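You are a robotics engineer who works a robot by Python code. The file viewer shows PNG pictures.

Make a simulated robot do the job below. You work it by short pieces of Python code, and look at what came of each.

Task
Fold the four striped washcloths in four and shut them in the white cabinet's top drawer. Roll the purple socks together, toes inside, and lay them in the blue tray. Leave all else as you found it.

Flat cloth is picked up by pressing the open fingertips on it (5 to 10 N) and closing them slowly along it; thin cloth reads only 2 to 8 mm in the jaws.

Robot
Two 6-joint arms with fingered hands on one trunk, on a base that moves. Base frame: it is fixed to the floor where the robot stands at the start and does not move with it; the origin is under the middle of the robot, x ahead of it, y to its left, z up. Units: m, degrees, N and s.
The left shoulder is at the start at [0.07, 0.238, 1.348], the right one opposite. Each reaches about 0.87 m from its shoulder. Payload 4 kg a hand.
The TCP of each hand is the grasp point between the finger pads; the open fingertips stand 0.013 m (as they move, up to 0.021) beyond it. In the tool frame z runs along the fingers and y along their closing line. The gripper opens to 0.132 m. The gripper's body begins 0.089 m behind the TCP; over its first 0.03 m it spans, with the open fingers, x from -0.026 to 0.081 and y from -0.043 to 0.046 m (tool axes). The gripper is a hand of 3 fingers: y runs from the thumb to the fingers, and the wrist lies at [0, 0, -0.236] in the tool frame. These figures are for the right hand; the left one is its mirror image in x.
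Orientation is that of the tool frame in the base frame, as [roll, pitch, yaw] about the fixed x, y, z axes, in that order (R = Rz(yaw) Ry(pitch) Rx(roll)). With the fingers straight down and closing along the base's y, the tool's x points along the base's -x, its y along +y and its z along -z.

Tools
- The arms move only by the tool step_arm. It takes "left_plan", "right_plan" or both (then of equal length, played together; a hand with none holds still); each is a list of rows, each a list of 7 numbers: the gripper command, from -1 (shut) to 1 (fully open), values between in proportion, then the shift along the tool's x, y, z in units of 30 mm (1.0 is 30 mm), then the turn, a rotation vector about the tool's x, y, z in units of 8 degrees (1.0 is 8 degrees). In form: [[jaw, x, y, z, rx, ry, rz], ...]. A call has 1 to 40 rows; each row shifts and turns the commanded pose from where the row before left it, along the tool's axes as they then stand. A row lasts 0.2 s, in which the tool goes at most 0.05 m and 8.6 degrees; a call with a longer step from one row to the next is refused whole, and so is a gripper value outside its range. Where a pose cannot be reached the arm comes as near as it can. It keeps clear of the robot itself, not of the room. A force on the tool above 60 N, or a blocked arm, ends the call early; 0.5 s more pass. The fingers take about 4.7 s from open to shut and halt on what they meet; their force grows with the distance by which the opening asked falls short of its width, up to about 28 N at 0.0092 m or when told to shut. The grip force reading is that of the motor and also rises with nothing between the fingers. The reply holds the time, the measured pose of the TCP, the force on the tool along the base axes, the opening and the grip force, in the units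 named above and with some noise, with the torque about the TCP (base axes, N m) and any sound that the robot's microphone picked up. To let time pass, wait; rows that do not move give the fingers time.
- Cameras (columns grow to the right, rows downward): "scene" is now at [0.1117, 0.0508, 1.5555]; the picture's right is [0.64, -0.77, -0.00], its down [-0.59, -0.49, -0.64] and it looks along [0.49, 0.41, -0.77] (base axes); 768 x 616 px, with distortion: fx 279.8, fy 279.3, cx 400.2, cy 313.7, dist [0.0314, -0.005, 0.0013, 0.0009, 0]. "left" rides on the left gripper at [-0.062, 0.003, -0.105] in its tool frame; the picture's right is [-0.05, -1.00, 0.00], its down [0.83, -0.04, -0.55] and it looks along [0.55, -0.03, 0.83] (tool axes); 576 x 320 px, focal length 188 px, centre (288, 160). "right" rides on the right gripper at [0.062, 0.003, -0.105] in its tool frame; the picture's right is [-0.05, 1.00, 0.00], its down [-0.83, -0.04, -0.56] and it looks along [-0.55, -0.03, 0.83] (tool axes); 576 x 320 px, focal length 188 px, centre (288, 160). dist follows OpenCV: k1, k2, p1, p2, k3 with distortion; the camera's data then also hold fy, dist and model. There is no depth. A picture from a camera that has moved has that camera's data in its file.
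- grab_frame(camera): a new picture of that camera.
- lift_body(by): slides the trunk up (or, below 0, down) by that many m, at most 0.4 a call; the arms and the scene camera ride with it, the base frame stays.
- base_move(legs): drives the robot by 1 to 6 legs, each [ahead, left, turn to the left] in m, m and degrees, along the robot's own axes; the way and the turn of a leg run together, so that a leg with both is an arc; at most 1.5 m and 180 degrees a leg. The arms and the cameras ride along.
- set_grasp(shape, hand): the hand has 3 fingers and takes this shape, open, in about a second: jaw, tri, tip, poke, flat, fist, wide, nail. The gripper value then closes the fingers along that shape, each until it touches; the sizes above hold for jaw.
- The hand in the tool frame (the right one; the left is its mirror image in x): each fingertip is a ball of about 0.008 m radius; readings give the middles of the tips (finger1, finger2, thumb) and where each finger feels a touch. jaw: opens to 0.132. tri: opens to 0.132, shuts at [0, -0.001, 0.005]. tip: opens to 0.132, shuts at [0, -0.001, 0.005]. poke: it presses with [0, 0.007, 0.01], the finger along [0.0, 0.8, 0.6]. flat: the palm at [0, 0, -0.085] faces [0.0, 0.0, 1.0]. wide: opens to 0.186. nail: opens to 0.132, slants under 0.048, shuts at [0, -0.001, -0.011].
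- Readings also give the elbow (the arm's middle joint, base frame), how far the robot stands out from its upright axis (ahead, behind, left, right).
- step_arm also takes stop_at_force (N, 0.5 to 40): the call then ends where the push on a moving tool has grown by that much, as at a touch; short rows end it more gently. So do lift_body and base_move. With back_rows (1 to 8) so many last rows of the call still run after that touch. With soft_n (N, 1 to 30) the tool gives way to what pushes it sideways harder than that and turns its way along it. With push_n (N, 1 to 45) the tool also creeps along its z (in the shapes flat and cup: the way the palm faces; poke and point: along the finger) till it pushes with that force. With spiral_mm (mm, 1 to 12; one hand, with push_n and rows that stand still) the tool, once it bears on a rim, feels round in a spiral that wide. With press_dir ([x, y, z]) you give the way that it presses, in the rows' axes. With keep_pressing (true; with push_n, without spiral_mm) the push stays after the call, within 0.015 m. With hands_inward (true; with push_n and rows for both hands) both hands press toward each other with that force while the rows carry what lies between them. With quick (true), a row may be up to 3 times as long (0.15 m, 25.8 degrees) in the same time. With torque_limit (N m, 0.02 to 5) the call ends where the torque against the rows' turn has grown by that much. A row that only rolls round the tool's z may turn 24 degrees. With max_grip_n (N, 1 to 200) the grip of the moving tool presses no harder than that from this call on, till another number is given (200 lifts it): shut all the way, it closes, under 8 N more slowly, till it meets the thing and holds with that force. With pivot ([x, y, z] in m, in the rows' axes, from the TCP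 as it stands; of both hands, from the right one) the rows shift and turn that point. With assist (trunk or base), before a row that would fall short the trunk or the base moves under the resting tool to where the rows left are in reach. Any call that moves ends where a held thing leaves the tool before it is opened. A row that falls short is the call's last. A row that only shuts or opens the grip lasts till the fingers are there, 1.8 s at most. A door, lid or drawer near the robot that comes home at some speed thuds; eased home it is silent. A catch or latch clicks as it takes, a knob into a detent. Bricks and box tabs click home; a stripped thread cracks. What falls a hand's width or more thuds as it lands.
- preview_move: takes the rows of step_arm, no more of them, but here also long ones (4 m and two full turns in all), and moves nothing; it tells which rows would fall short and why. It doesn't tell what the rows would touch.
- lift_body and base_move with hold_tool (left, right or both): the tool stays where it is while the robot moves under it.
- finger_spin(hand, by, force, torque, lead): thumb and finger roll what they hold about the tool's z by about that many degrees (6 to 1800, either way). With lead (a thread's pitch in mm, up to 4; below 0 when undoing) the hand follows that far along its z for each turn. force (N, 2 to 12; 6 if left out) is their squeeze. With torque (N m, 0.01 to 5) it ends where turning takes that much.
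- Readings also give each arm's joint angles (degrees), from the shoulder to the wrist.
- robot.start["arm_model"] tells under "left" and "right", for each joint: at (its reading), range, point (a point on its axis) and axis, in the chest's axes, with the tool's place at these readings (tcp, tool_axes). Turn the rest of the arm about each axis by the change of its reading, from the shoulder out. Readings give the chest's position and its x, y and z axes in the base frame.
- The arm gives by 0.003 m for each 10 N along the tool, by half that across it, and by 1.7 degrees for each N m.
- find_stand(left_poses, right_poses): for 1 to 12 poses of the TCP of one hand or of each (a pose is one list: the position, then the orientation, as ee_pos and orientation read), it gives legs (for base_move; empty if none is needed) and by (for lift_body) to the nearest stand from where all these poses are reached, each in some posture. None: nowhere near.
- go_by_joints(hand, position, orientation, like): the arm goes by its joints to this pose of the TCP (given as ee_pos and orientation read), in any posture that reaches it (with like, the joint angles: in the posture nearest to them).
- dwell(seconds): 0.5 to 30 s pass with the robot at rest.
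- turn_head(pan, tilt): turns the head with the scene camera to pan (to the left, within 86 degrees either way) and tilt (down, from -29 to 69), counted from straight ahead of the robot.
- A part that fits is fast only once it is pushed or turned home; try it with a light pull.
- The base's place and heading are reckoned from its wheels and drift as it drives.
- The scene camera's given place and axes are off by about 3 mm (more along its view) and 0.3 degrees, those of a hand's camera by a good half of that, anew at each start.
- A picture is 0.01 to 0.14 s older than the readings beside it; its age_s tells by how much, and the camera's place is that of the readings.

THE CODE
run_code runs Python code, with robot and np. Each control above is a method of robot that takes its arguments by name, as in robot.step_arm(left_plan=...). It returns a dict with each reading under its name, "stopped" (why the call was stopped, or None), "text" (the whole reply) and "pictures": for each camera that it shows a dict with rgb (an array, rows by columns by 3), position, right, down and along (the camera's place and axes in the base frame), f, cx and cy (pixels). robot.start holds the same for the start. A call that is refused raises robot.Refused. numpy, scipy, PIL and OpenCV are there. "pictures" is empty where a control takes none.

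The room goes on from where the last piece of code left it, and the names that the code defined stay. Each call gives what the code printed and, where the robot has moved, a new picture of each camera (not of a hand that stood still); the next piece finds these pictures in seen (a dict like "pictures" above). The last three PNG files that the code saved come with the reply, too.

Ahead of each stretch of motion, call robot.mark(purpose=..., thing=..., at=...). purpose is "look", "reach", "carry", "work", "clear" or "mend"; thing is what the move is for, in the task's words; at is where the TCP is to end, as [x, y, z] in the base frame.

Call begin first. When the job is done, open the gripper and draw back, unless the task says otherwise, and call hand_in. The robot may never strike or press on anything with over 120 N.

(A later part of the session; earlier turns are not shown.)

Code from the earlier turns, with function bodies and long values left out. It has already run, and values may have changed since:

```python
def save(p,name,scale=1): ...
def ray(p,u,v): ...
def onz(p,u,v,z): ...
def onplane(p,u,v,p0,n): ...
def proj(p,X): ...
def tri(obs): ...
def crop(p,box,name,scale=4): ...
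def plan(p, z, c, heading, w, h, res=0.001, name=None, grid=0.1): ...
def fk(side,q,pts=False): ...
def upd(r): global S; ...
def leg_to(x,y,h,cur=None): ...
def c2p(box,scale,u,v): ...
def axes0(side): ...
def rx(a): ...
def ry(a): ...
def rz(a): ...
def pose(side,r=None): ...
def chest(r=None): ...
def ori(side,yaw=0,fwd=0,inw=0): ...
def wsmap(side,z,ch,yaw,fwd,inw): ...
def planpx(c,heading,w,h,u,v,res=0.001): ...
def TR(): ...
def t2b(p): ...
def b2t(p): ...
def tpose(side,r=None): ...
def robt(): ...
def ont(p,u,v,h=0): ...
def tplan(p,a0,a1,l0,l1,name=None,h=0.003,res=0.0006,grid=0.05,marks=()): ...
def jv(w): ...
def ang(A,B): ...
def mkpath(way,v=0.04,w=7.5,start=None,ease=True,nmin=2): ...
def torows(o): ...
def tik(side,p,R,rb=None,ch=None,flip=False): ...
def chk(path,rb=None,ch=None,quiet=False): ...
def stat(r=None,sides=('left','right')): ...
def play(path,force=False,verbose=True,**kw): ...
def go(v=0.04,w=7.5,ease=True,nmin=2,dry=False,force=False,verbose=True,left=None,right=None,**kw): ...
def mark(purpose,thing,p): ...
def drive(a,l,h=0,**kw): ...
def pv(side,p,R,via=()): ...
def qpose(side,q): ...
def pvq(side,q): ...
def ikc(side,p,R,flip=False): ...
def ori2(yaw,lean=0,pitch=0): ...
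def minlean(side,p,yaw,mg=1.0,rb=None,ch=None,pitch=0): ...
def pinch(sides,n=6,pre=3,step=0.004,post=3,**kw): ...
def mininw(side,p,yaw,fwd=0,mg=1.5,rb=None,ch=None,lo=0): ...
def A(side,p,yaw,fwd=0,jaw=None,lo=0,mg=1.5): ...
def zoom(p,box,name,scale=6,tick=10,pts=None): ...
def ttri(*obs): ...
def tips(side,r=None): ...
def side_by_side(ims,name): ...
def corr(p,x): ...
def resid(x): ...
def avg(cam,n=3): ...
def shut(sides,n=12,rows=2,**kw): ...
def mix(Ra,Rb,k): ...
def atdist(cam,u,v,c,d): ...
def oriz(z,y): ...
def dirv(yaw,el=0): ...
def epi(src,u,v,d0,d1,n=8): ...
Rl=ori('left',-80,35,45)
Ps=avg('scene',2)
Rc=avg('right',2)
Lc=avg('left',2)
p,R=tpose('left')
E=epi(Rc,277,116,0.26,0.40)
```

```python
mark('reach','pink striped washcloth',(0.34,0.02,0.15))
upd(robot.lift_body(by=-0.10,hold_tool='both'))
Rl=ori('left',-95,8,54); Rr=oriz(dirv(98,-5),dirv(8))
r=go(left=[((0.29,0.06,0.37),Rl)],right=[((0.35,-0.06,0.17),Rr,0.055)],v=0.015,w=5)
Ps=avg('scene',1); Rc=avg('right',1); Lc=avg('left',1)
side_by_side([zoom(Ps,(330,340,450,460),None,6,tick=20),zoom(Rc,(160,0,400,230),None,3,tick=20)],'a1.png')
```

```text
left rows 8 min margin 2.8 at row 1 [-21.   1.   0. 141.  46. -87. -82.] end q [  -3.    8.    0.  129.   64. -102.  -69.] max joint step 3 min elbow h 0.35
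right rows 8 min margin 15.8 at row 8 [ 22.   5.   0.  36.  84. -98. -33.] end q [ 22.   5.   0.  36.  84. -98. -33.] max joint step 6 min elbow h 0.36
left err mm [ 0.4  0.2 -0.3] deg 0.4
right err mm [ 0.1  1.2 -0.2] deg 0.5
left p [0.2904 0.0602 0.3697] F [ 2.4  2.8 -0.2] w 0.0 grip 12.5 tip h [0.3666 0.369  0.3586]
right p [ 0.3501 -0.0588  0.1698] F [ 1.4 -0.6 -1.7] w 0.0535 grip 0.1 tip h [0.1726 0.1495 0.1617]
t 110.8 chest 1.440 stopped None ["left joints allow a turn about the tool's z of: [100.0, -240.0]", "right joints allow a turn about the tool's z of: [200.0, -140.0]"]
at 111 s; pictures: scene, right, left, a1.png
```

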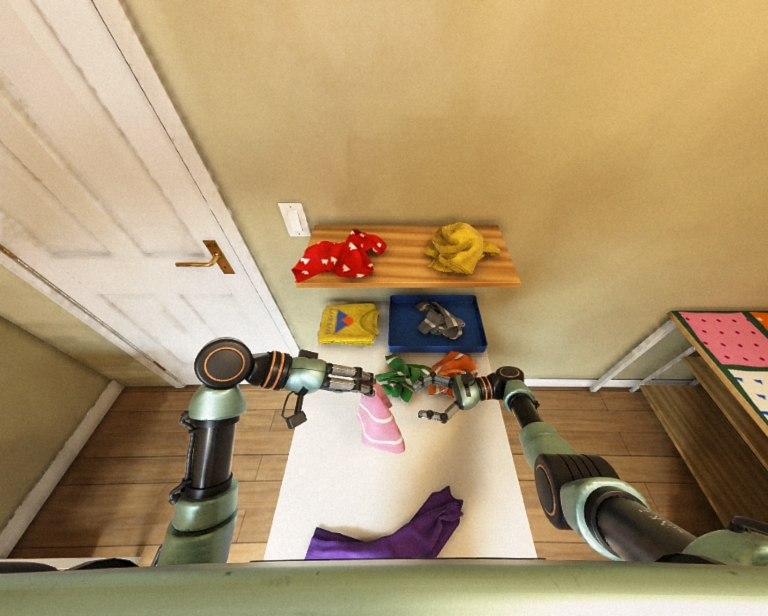

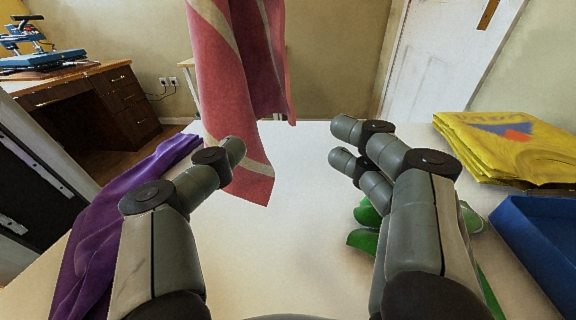

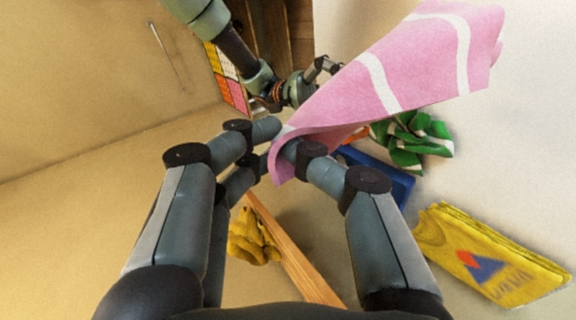

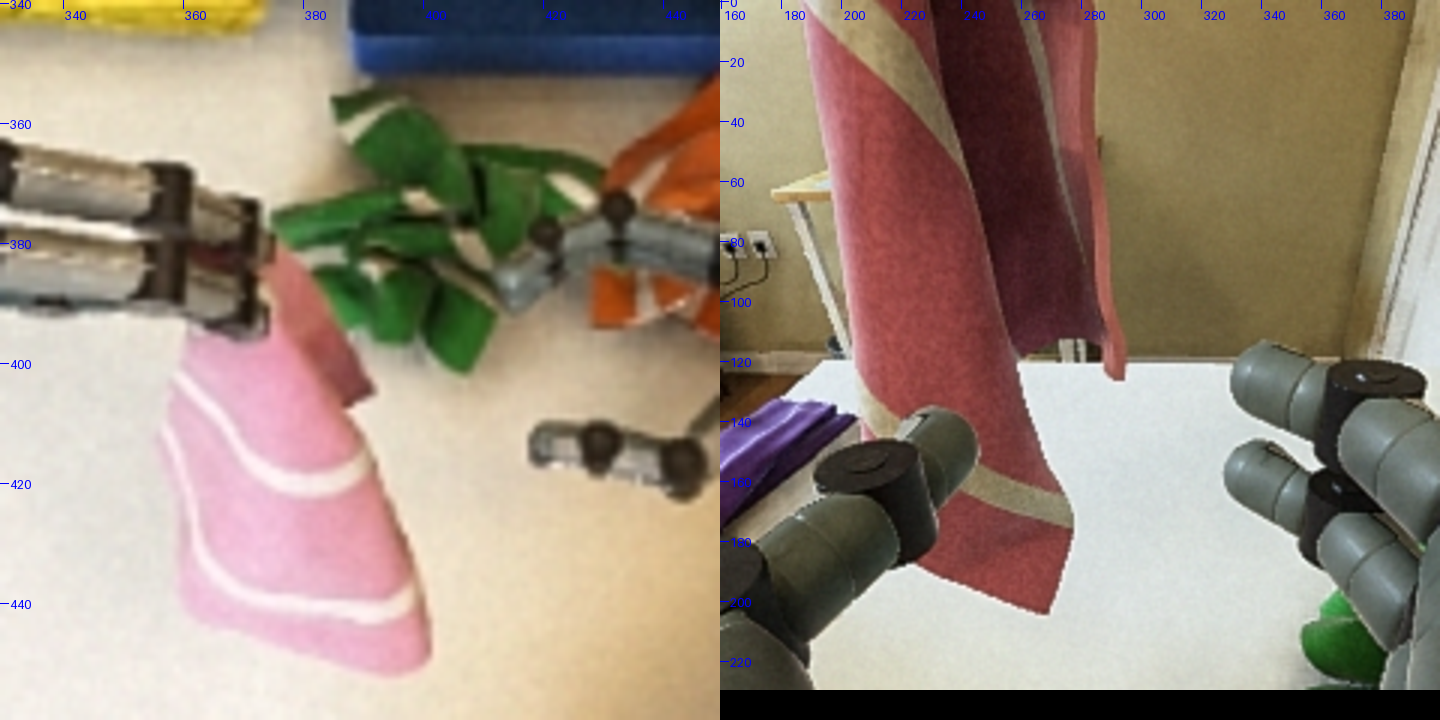

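```python
Ps=avg('scene',1); Rc=avg('right',1)
side_by_side([zoom(Ps,(360,370,420,440),None,10,tick=10),zoom(Rc,(230,40,330,160),None,6,tick=10)],'a1.png')
print(ttri((Ps,392,405),(Rc,292.5,126)))
for el in (-15,0,10,20):
    print(el,[round(tik('right',(0.342,0.04,0.158),oriz(dirv(y,el),dirv(y-90)))[1],1) for y in (85,92,100)])
```

```text
(array([0.3428, 0.0142, 0.1483]), array([0.3, 0.8]))
-15 [np.float64(2.4), np.float64(2.9), np.float64(3.4)]
0 [np.float64(4.4), np.float64(5.8), np.float64(-17.8)]
10 [np.float64(-16.1), np.float64(-31.4), np.float64(-50.2)]
20 [np.float64(-51.4), np.float64(-65.3), np.float64(-82.3)]
at 113 s; pictures: a1.png
```

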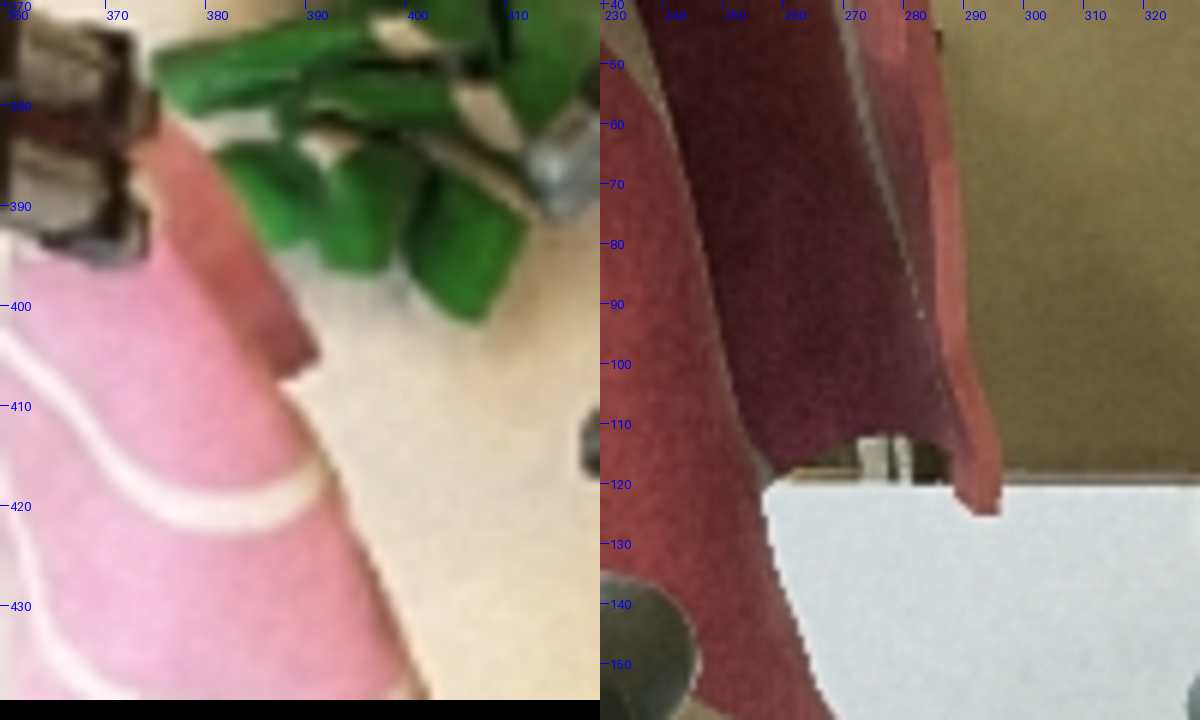

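```python
Rr=oriz(dirv(92,-6),dirv(2))
mark('reach','pink striped washcloth',(0.343,0.033,0.164))
r=go(right=[((0.345,-0.015,0.168),Rr,0.034),((0.3435,0.033,0.164),Rr,0.03)],v=0.015)
Rc=avg('right',1)
r=shut(('right',),rows=3)
Rc2=avg('right',1)
side_by_side([zoom(Rc,(190,40,390,230),None,3,tick=20),zoom(Rc2,(190,40,390,230),None,3,tick=20)],'a1.png')
```

```text
right rows 9 min margin 4.9 at row 9 [ 13.  -4.   0.  50.  80. -86. -27.] end q [ 13.  -4.   0.  50.  80. -86. -27.] max joint step 4 min elbow h 0.36
right err mm [-0.2 -1.1 -0.3] deg 0.4
right p [0.3433 0.0319 0.1637] F [ 1.6 -0.8 -1.4] w 0.03 grip 0.1 tip h [0.167  0.1439 0.1548]
t 116.2 chest 1.440 stopped None ["right joints allow a turn about the tool's z of: [190.0, -140.0]"]
right p [0.3432 0.0319 0.1638] F [ 1.7 -0.7 -1.3] w 0.0 grip 11.8 tip h [0.1664 0.1424 0.1553]
t 119.2 chest 1.440 stopped None ['left_mean force: [-3.08, 1.91, -0.18]', 'right_mean force: [0.62, 1.76, -1.35]', "right joints allow a turn about the tool's z of: [190.0, -140.0]"]
at 119 s; pictures: scene, right, a1.png
```

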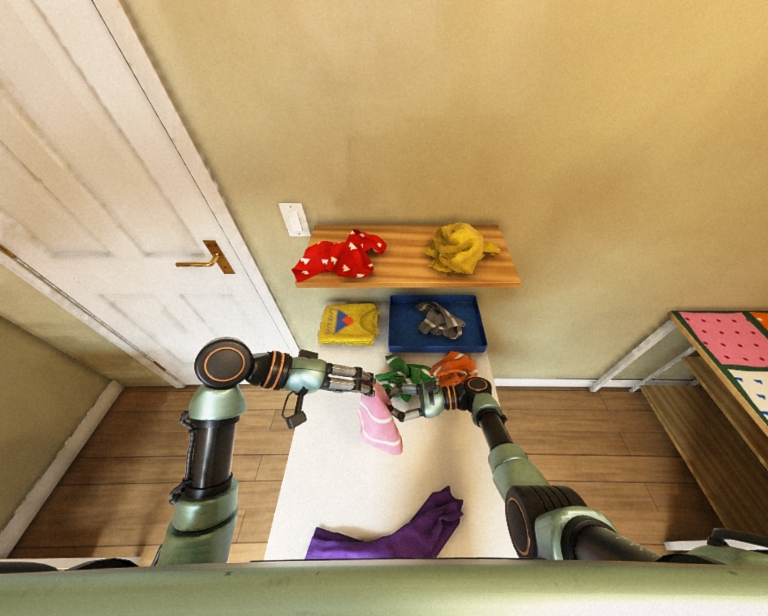

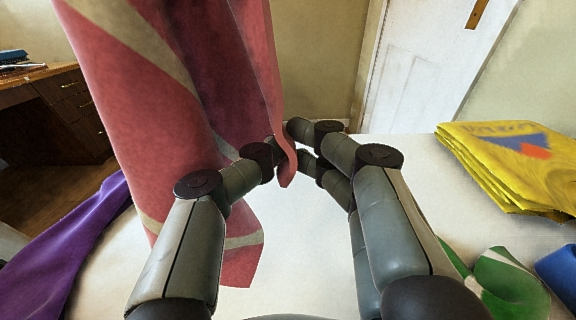

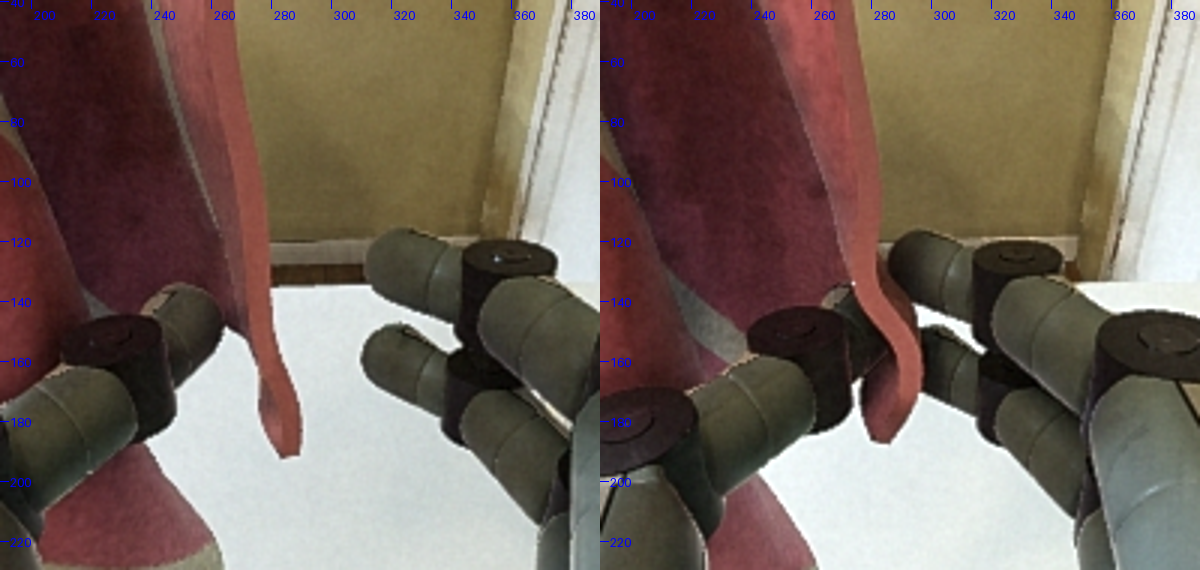

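```python
mark('work','pink striped washcloth',(0.27,0.105,0.28))
Rl2=ori('left',-150,20,36); Rr2=ori('right',0,20,36)
Rl1,Rr1=tpose('left')[1],tpose('right')[1]
path=go(left=[((0.285,0.085,0.335),mix(Rl1,Rl2,0.5)),((0.27,0.104,0.28),Rl2)],right=[((0.31,-0.06,0.20),mix(Rr1,Rr2,0.5)),((0.27,-0.104,0.28),Rr2)],v=0.02,w=6,dry=True)
print([round(np.linalg.norm(a[0]-b[0]),3) for a,b in zip(path['left'],path['right'])])
r=play(path)
Ps=avg('scene',2)
zoom(Ps,(310,370,500,510),'a1.png',6,tick=20)
```

```text
left rows 14 min margin 9.3 at row 14 [ -19.    5.    0.  135.   40.  -92. -144.] end q [ -19.    5.    0.  135.   40.  -92. -144.] max joint step 7 min elbow h 0.34
right rows 14 min margin 5.6 at row 1 [ 12.  -4.   0.  53.  80. -87. -26.] end q [-19.  -0.   0. 134.  36. -95.   3.] max joint step 9 min elbow h 0.34
[np.float64(0.214), np.float64(0.213), np.float64(0.21), np.float64(0.207), np.float64(0.204), np.float64(0.202), np.float64(0.201), np.float64(0.2), np.float64(0.199), np.float64(0.198), np.float64(0.198), np.float64(0.199), np.float64(0.202), np.float64(0.206), np.float64(0.208)]
left rows 14 min margin 9.3 at row 14 [ -19.    5.    0.  135.   40.  -92. -144.] end q [ -19.    5.    0.  135.   40.  -92. -144.] max joint step 7 min elbow h 0.34
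right rows 14 min margin 5.6 at row 1 [ 12.  -4.   0.  53.  80. -87. -26.] end q [-19.  -0.   0. 134.  36. -95.   3.] max joint step 9 min elbow h 0.34
left err mm [-0.8 -0.   0.4] deg 0.6
right err mm [-1.   1.8 -0.2] deg 0.3
left p [0.2692 0.104  0.2804] F [1.7 1.9 0.8] w 0.0 grip 11.9 tip h [0.2608 0.276  0.2697]
right p [ 0.269  -0.1022  0.2798] F [ 0.5 -0.4 -0.6] w 0.0 grip 12.0 tip h [0.2761 0.2626 0.2657]
t 123.1 chest 1.440 stopped None ["left joints allow a turn about the tool's z of: [20.0, -310.0]", "right joints allow a turn about the tool's z of: [160.0, -170.0]"]
at 123 s; pictures: scene, right, left, a1.png
```

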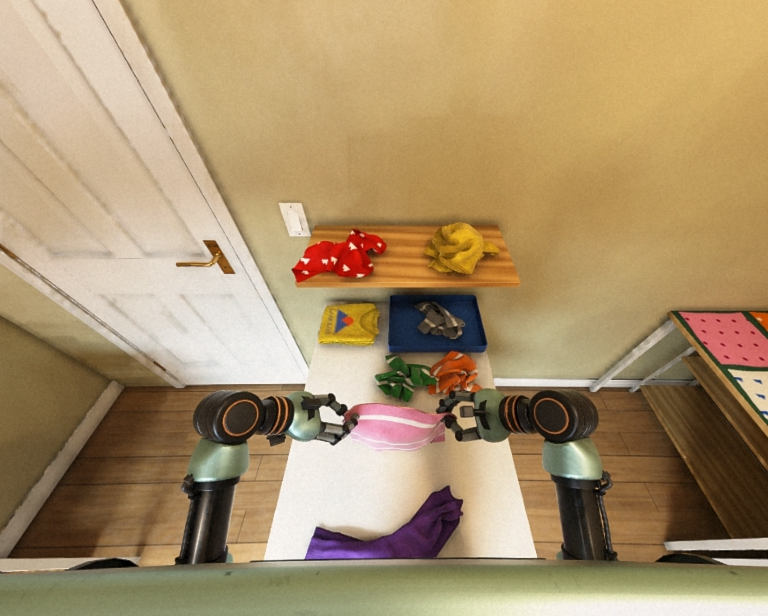

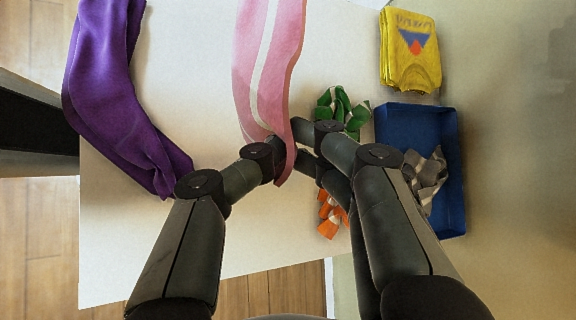

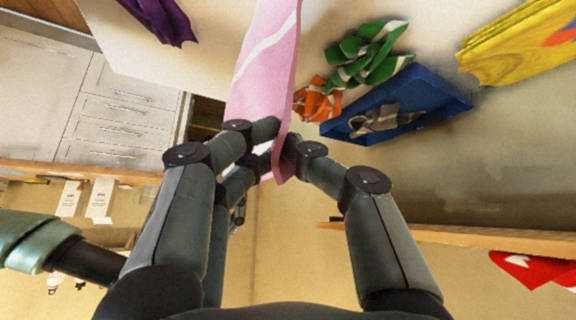

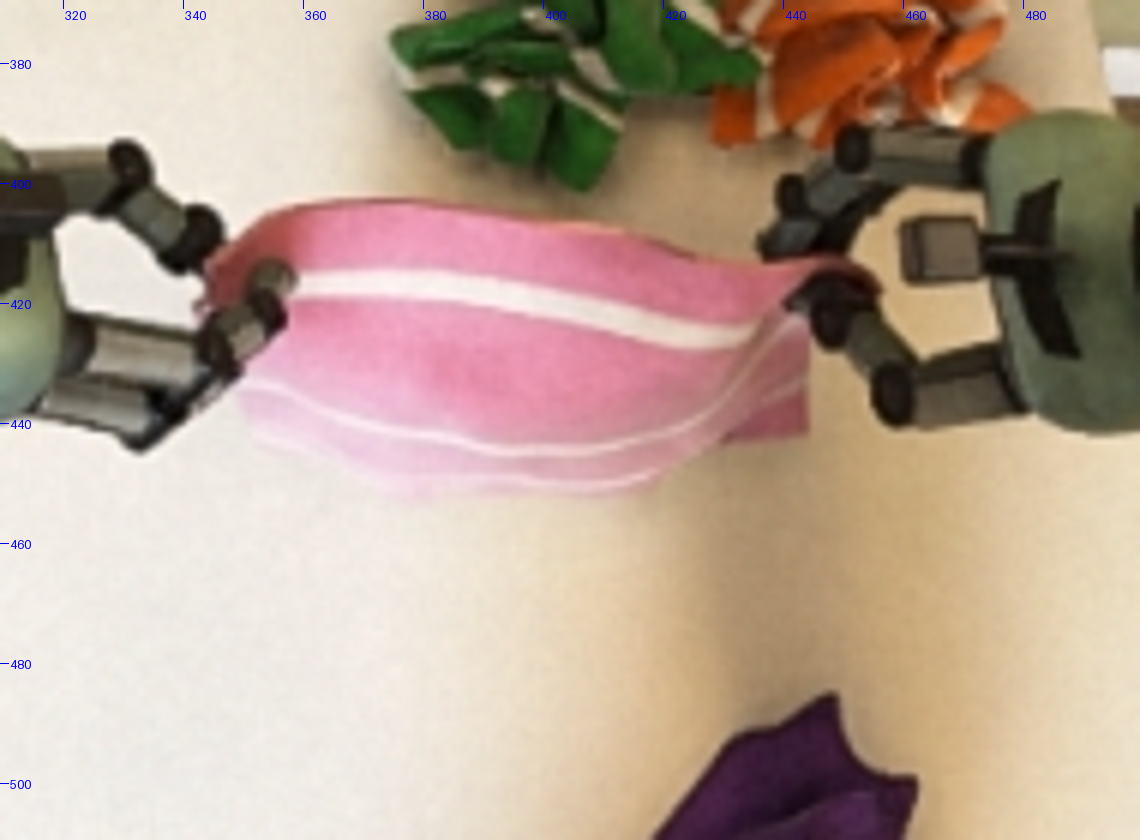

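```python
YL=-155
def both(a,h,f,i,l0=0.005,hw=0.109,jaw=None,yl=None):
    return (((a,l0+hw,h),ori('left',YL if yl is None else yl,f,i),jaw),((a,l0-hw,h),ori('right',0,f,i),jaw))
def go2(pts,**kw): return go(left=[p[0] for p in pts],right=[p[1] for p in pts],**kw)
mark('work','pink striped washcloth',(0.37,0.114,0.09))
r=go2([both(0.235,0.235,20,34),both(0.255,0.185,20,30),both(0.32,0.13,15,26),both(0.375,0.09,10,24)],v=0.02)
Ps=avg('scene',3)
tplan(Ps,0.1,0.5,-0.25,0.25,'a1.png',res=0.0005)
```

```text
left rows 16 min margin 5.9 at row 16 [   2.   -3.    0.   86.   21.  -79. -160.] end q [   2.   -3.    0.   86.   21.  -79. -160.] max joint step 5 min elbow h 0.34
right rows 16 min margin 1.6 at row 11 [-13.  -8.   0. 107.  20. -81.  -7.] end q [  2.  -7.   0.  85.  18. -78.  -5.] max joint step 5 min elbow h 0.34
left err mm [ 1.2 -0.9  0.3] deg 0.4
right err mm [ 1.7 -1.1  1. ] deg 0.5
left p [0.3762 0.1131 0.0903] F [1.  0.6 0.7] w 0.0 grip 12.0 tip h [0.0728 0.0828 0.0791]
right p [ 0.3767 -0.1051  0.091 ] F [ 0.1  0.2 -0.3] w 0.0 grip 12.0 tip h [0.0836 0.0737 0.0774]
t 127.3 chest 1.440 stopped None ["left joints allow a turn about the tool's z of: [10.0, -330.0]", "right joints allow a turn about the tool's z of: [170.0, -160.0]"]
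at 127 s; pictures: scene, right, left, a1.png
```

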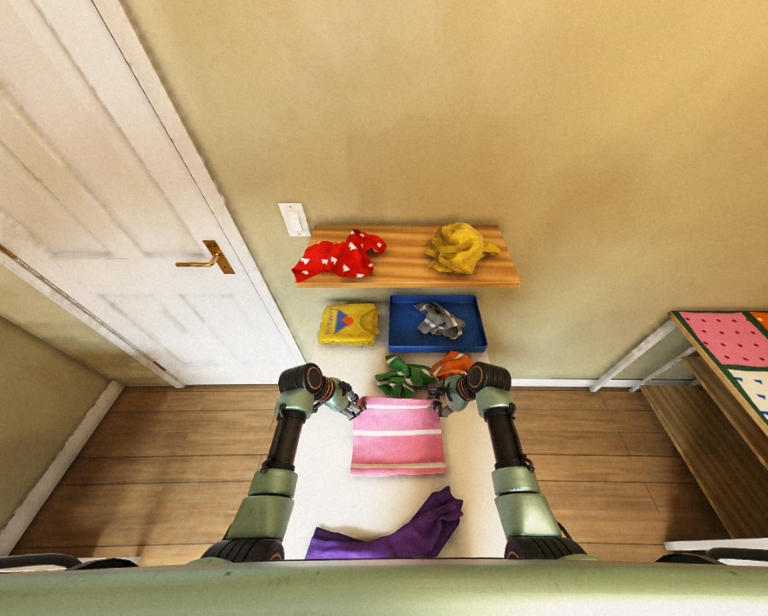

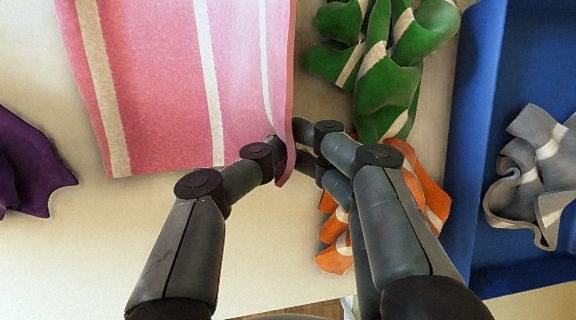

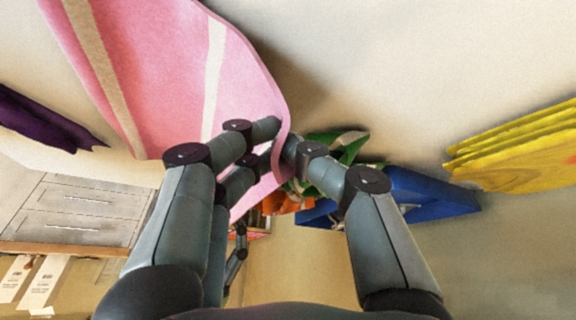

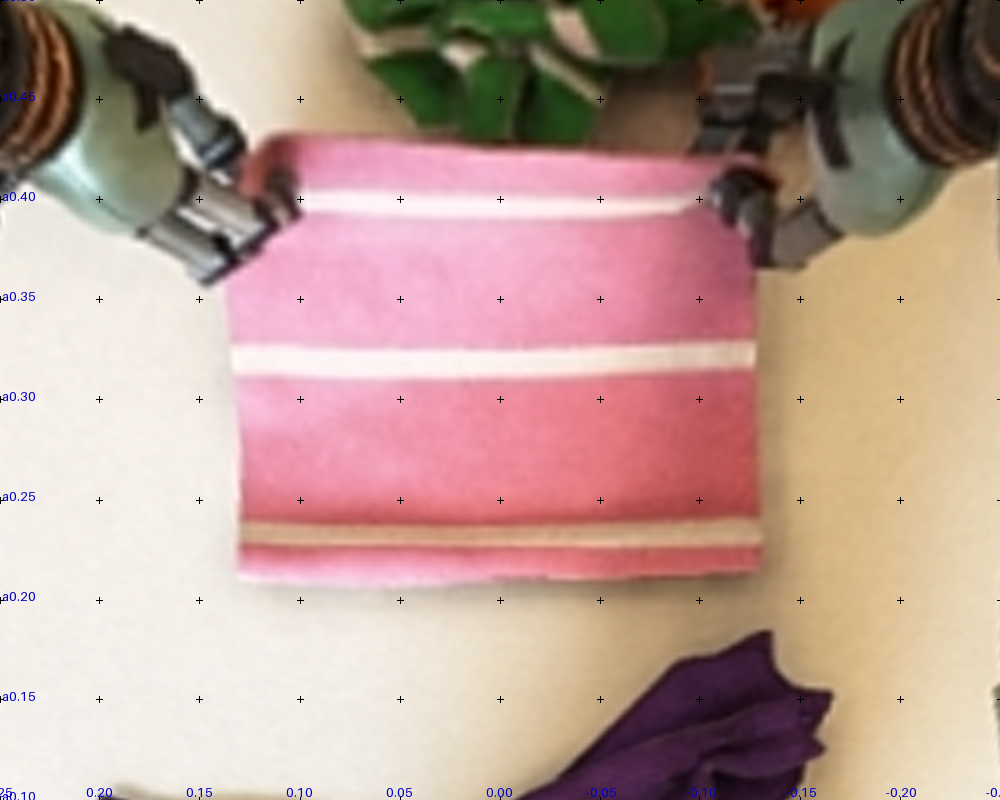

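```python
Rc=avg('right',3); Lc=avg('left',3)
side_by_side([zoom(Rc,(40,0,200,200),None,4,tick=20),zoom(Lc,(20,0,200,200),None,4,tick=20)],'a1.png')
print('right stripe3 end',ttri((Ps,*proj(Ps,t2b((0.233,-0.131,0.003)))[0]),(Rc,121,177)))
print('right near end',ttri((Ps,*proj(Ps,t2b((0.215,-0.13,0.003)))[0]),(Rc,107,178)))
print('right stripe2 end',ttri((Ps,*proj(Ps,t2b((0.323,-0.127,0.003)))[0]),(Rc,218,166)))
```

```text
right stripe3 end (array([ 0.2295, -0.1285,  0.0197]), array([0., 0.]))
right near end (array([ 0.2132, -0.1291,  0.013 ]), array([0.2, 0.6]))
right stripe2 end (array([ 0.3168, -0.1242,  0.0229]), array([0. , 0.1]))
at 127 s; pictures: a1.png
```

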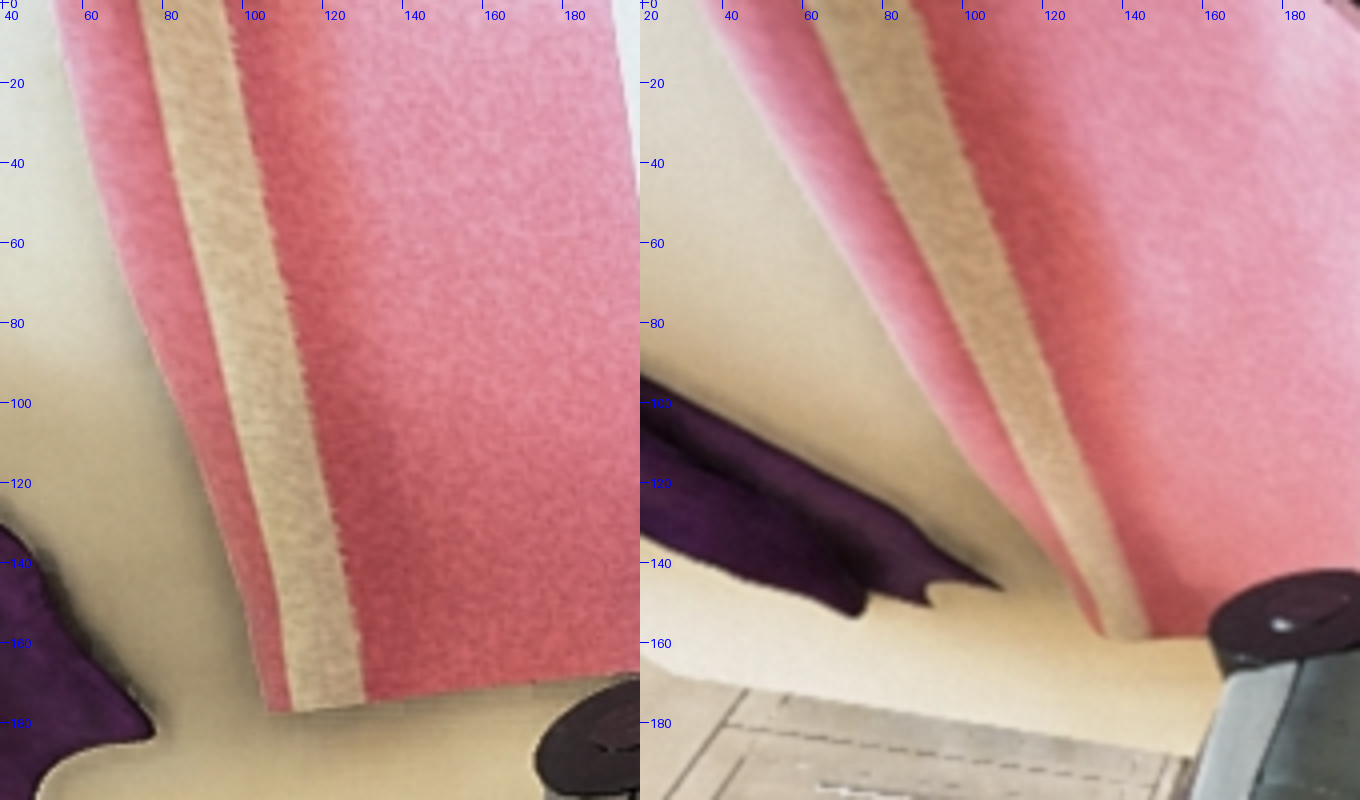

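```python
r=go2([both(0.403,0.09,10,24)],v=0.01)
Ps=avg('scene',3); Rc=avg('right',2)
tplan(Ps,0.1,0.5,-0.25,0.25,'a1.png',res=0.0005)
```

```text
left rows 5 min margin 6.0 at row 1 [   2.   -3.    0.   85.   21.  -78. -160.] end q [   7.   -3.    0.   80.   21.  -78. -160.] max joint step 2 min elbow h 0.34
right rows 5 min margin 2.7 at row 1 [  3.  -7.   0.  85.  18. -78.  -5.] end q [  7.  -6.   0.  79.  18. -77.  -5.] max joint step 2 min elbow h 0.35
left err mm [ 0.2 -0.2 -0.2] deg 0.3
right err mm [ 0.  -0.2 -0.9] deg 0.3
left p [0.4032 0.1138 0.0898] F [1.  0.6 0.9] w 0.0 grip 12.3 tip h [0.0724 0.0822 0.0786]
right p [ 0.403  -0.1042  0.0891] F [ 0.2  0.4 -0.2] w 0.0 grip 11.8 tip h [0.0817 0.0716 0.0756]
t 128.8 chest 1.440 stopped None ["left joints allow a turn about the tool's z of: [10.0, -330.0]", "right joints allow a turn about the tool's z of: [170.0, -160.0]"]
at 129 s; pictures: scene, right, left, a1.png
```

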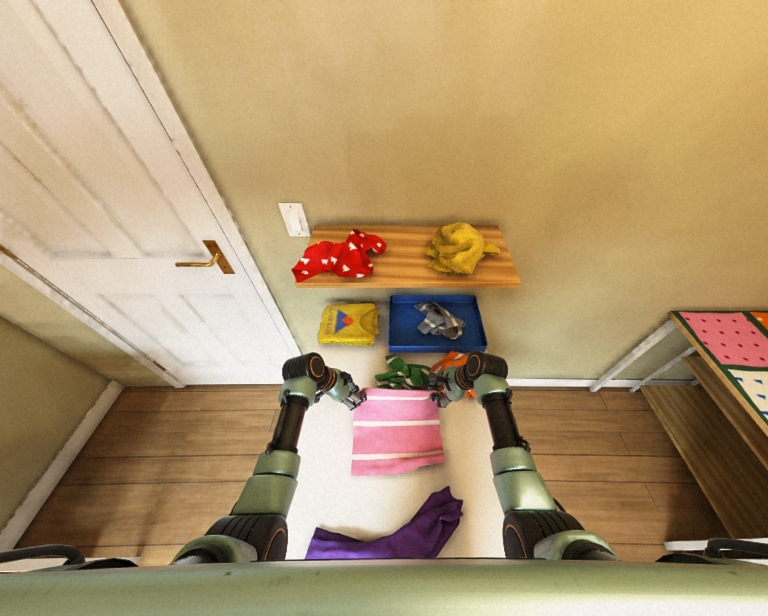

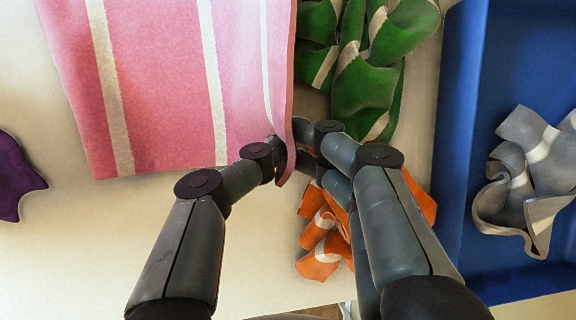

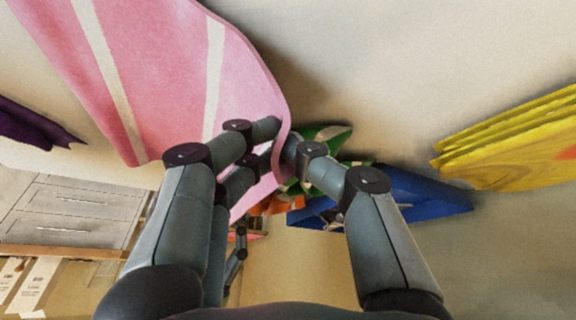

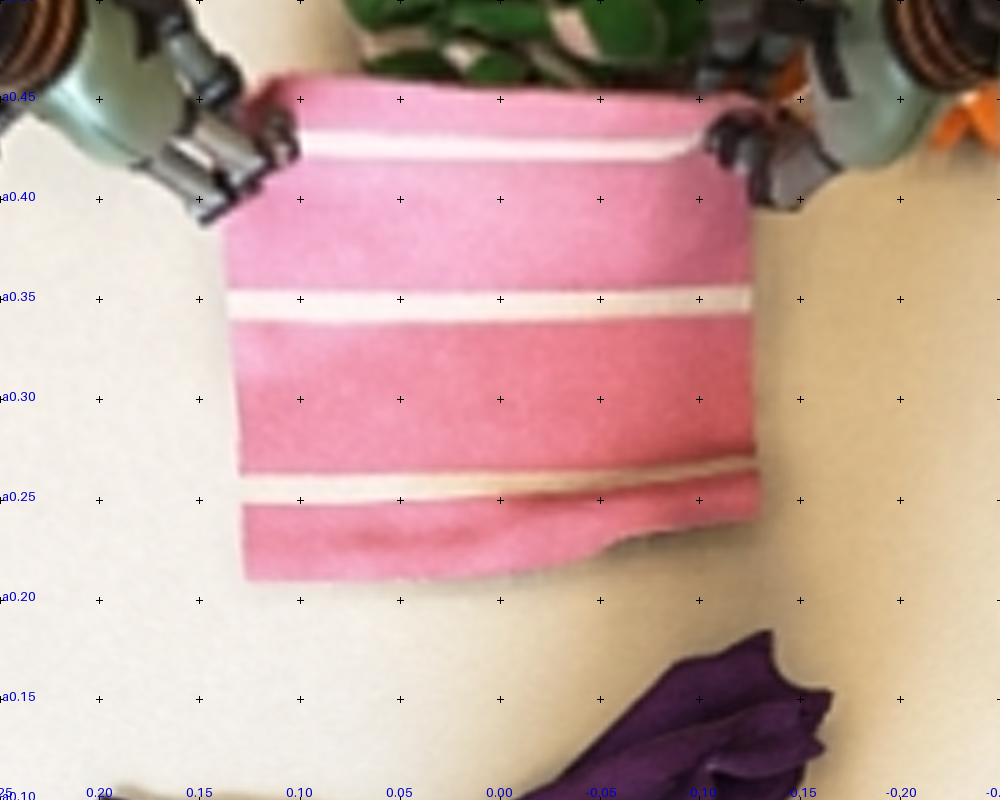

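```python
mark('mend','pink striped washcloth',(0.39,0.114,0.09))
r=go2([both(0.35,0.17,15,28),both(0.27,0.26,20,35),both(0.205,0.275,20,38)],v=0.025)
Ps=avg('scene',1); Rc=avg('right',1)
zoom(Ps,(310,400,500,530),'a1.png',6,tick=20)
```

```text
left rows 14 min margin 2.5 at row 14 [ -34.   17.    0.  141.   47.  -79. -147.] end q [ -34.   17.    0.  141.   47.  -79. -147.] max joint step 6 min elbow h 0.34
right rows 14 min margin 2.5 at row 14 [-33.   4.   0. 142.  40. -87.   1.] end q [-33.   4.   0. 142.  40. -87.   1.] max joint step 7 min elbow h 0.34
left err mm [-0.6  0.6  1. ] deg 0.4
right err mm [-0.5  1.1  0.3] deg 0.2
left p [0.2044 0.1146 0.276 ] F [1.8 1.3 0.7] w 0.0 grip 11.7 tip h [0.2557 0.2716 0.2655]
right p [ 0.2045 -0.1029  0.2753] F [ 0.7  0.  -0.7] w 0.0 grip 11.8 tip h [0.2721 0.2579 0.2613]
t 132.1 chest 1.440 stopped None ["left joints allow a turn about the tool's z of: [20.0, -320.0]", "right joints allow a turn about the tool's z of: [170.0, -170.0]"]
at 133 s; pictures: scene, right, left, a1.png
```

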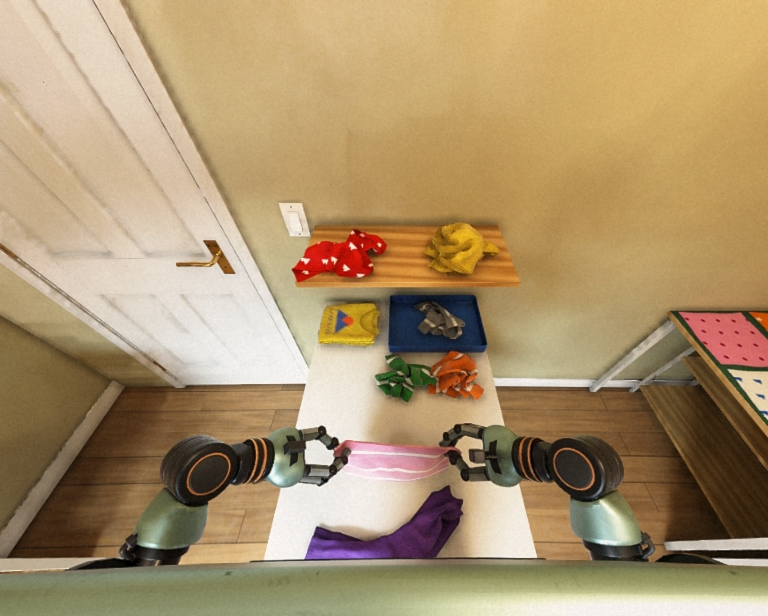

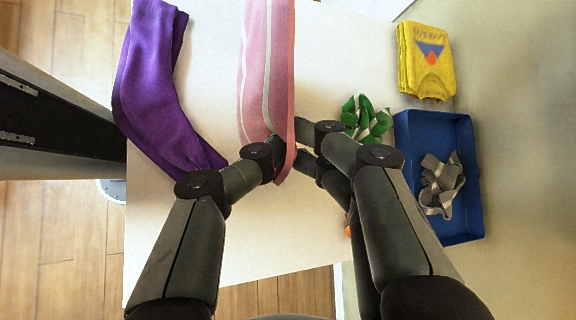

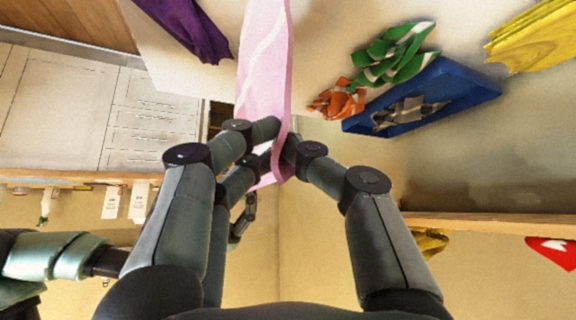

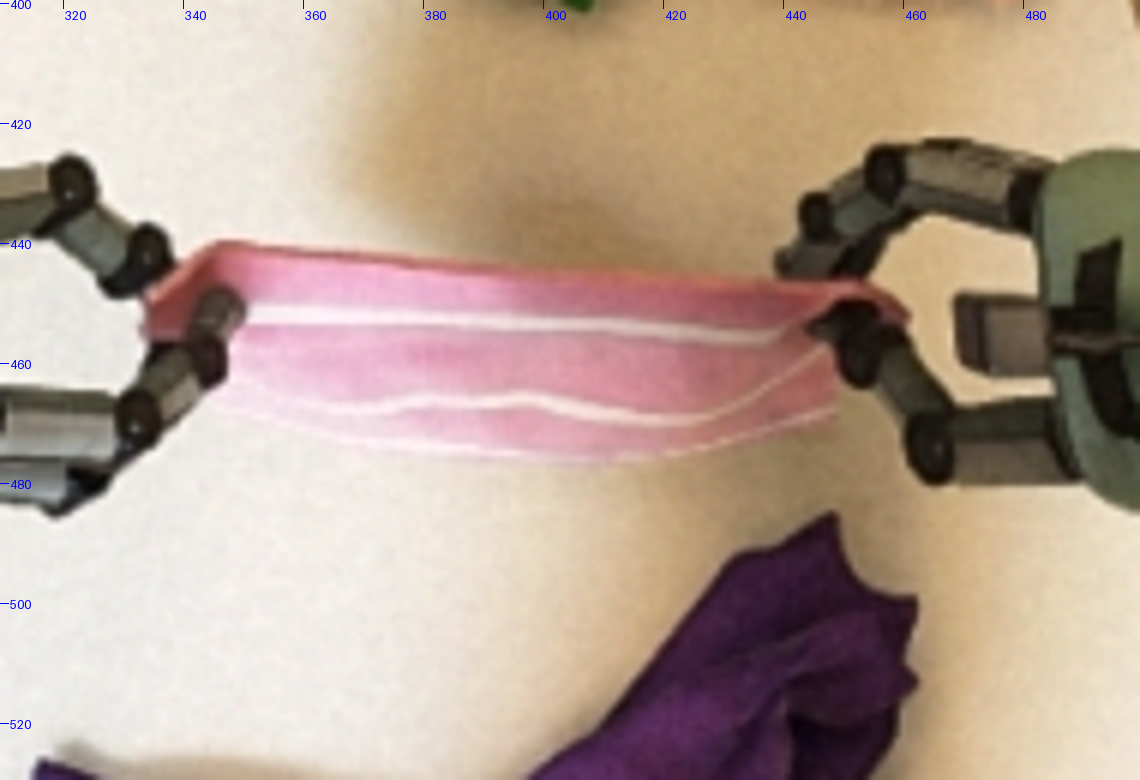

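```python
r=go2([both(0.22,0.245,20,36),both(0.29,0.222,20,33),both(0.36,0.185,18,29),both(0.40,0.125,12,26)],v=0.018)
Ps=avg('scene',3); Rc=avg('right',2)
tplan(Ps,0.1,0.5,-0.25,0.25,'a1.png',res=0.0005)
```

```text
left rows 17 min margin 3.6 at row 1 [ -34.   16.    0.  140.   47.  -79. -148.] end q [   4.   -2.    0.   88.   24.  -82. -159.] max joint step 5 min elbow h 0.34
right rows 17 min margin 3.5 at row 14 [ -0.  -6.   0.  99.  22. -85.  -4.] end q [  5.  -6.   0.  88.  21. -82.  -4.] max joint step 5 min elbow h 0.34
left err mm [2.  0.  0.2] deg 0.4
right err mm [0.5 0.1 0.2] deg 0.3
left p [0.402  0.114  0.1252] F [1.  0.6 0.9] w 0.0 grip 11.9 tip h [0.1071 0.1181 0.1141]
right p [ 0.4005 -0.1039  0.1252] F [0.1 0.3 0. ] w 0.0 grip 12.5 tip h [0.1185 0.1079 0.1115]
t 138.5 chest 1.440 stopped None ["left joints allow a turn about the tool's z of: [10.0, -330.0]", "right joints allow a turn about the tool's z of: [170.0, -160.0]"]
at 139 s; pictures: scene, right, left, a1.png
```

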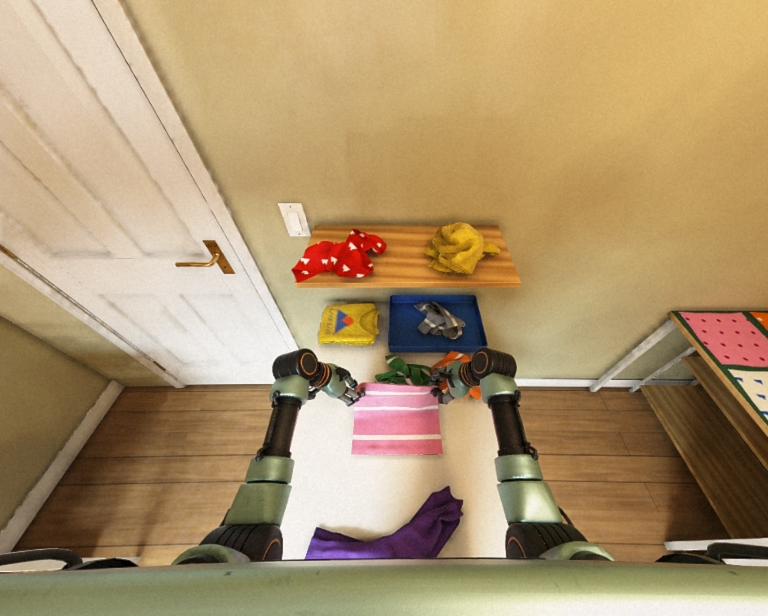

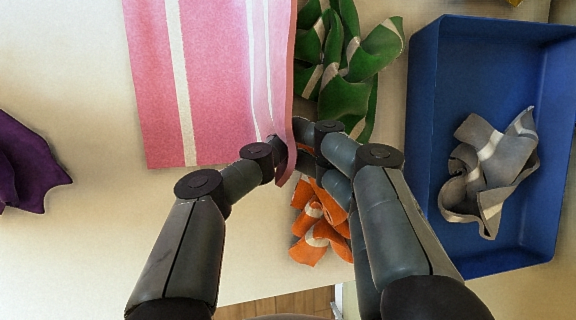

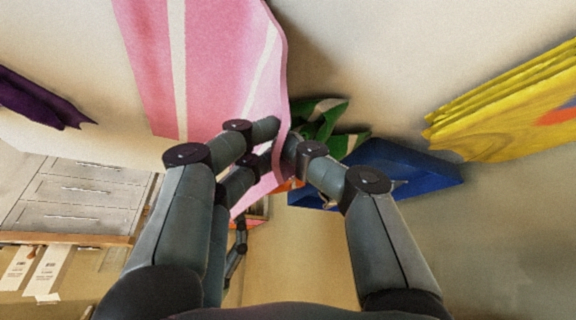

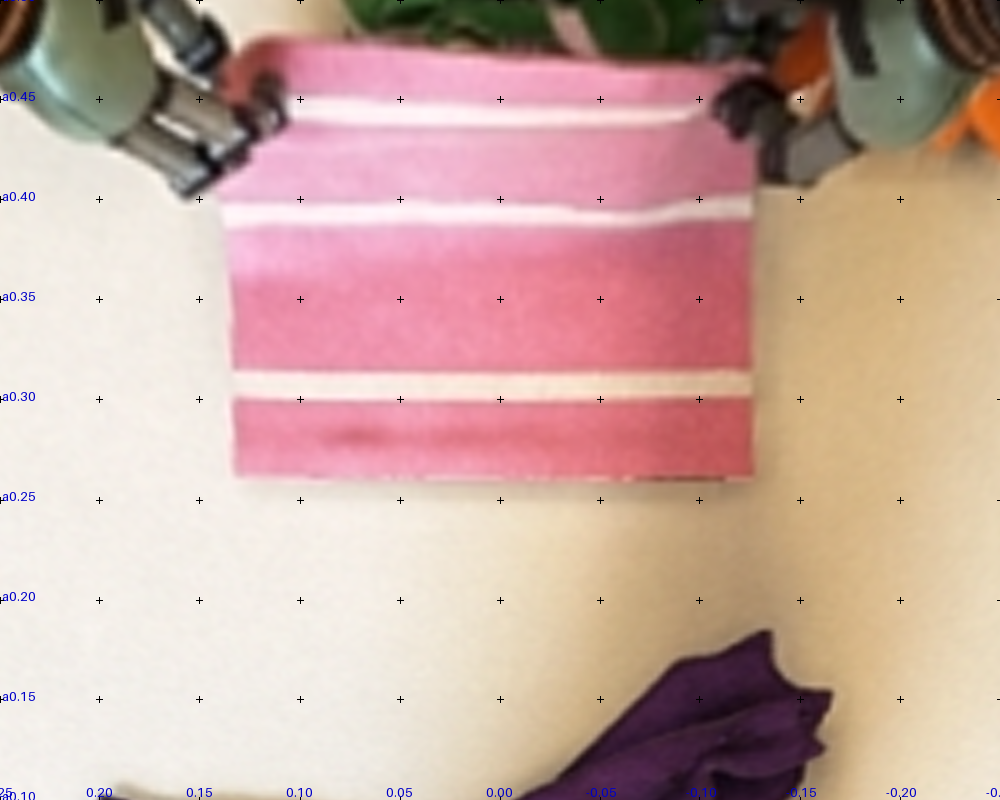

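```python
mark('work','pink striped washcloth',(0.284,0.113,0.033))
YL=-150
r=go2([both(0.355,0.095,18,26,l0=0.004),both(0.31,0.06,24,24,l0=0.003),both(0.283,0.034,28,24,l0=0.003)],v=0.015)
Ps=avg('scene',3); Rc=avg('right',2); Lc=avg('left',2)
tplan(Ps,0.15,0.5,-0.25,0.25,'a1.png',res=0.0005)
```

```text
left rows 13 min margin -1.6 at row 13 [ -22.   -4.    0.   93.   29.  -48. -174.] end q [ -22.   -4.    0.   93.   29.  -48. -174.] max joint step 4 min elbow h 0.34
right rows 13 min margin 2.0 at row 10 [-18.  -7.   0.  95.  23. -56. -19.] end q [-22.  -7.   0.  92.  27. -48. -24.] max joint step 4 min elbow h 0.34
left rows 13 min margin -1.6 at row 13 [ -22.   -4.    0.   93.   29.  -48. -174.] end q [ -22.   -4.    0.   93.   29.  -48. -174.] max joint step 4 min elbow h 0.34
right rows 13 min margin 2.0 at row 10 [-18.  -7.   0.  95.  23. -56. -19.] end q [-22.  -7.   0.  92.  27. -48. -24.] max joint step 4 min elbow h 0.34
Traceback (most recent call last):
  File "code60", line 4, in <module>
    r=go2([both(0.355,0.095,18,26,l0=0.004),both(0.31,0.06,24,24,l0=0.003),both(0.283,0.034,28,24,l0=0.003)],v=0.015)
  File "code55", line 5, in go2
    def go2(pts,**kw): return go(left=[p[0] for p in pts],right=[p[1] for p in pts],**kw)
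                              ~~^^^^^^^^^^^^^^^^^^^^^^^^^^^^^^^^^^^^^^^^^^^^^^^^^^^^^^^^^
  File "code14", line 83, in go
    return play(path,force=force,verbose=verbose,**kw)
  File "code14", line 68, in play
    chk(path); raise RuntimeError('path not feasible')
               ^^^^^^^^^^^^^^^^^^^^^^^^^^^^^^^^^^^^^^^
RuntimeError: path not feasible
at 139 s; pictures: none, as the robot has not moved
```

```python
YL=-145
r=go2([both(0.355,0.095,18,26,l0=0.004),both(0.31,0.06,24,24,l0=0.003),both(0.283,0.034,27,24,l0=0.003)],v=0.015)
Ps=avg('scene',3); Rc=avg('right',2); Lc=avg('left',2)
tplan(Ps,0.15,0.5,-0.25,0.25,'a1.png',res=0.0005)
```

```text
left rows 13 min margin 4.5 at row 13 [ -21.   -4.    0.   93.   28.  -49. -168.] end q [ -21.   -4.    0.   93.   28.  -49. -168.] max joint step 3 min elbow h 0.34
right rows 13 min margin 2.0 at row 10 [-18.  -7.   0.  95.  23. -56. -18.] end q [-21.  -7.   0.  92.  26. -49. -23.] max joint step 3 min elbow h 0.34
left err mm [-1.4 -0.4  0.2] deg 0.4
right err mm [-0.9  0.1  0.1] deg 0.3
left p [0.2816 0.1116 0.0342] F [0.9 0.5 0.9] w 0.0 grip 11.7 tip h [0.0137 0.027  0.0235]
right p [ 0.2821 -0.1059  0.0341] F [ 0.3  0.2 -0.3] w 0.0 grip 12.2 tip h [0.0288 0.0199 0.0189]
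t 141.7 chest 1.440 stopped None ["left joints allow a turn about the tool's z of: [0.0, -340.0]", "right joints allow a turn about the tool's z of: [190.0, -150.0]"]
at 142 s; pictures: scene, right, left, a1.png
```

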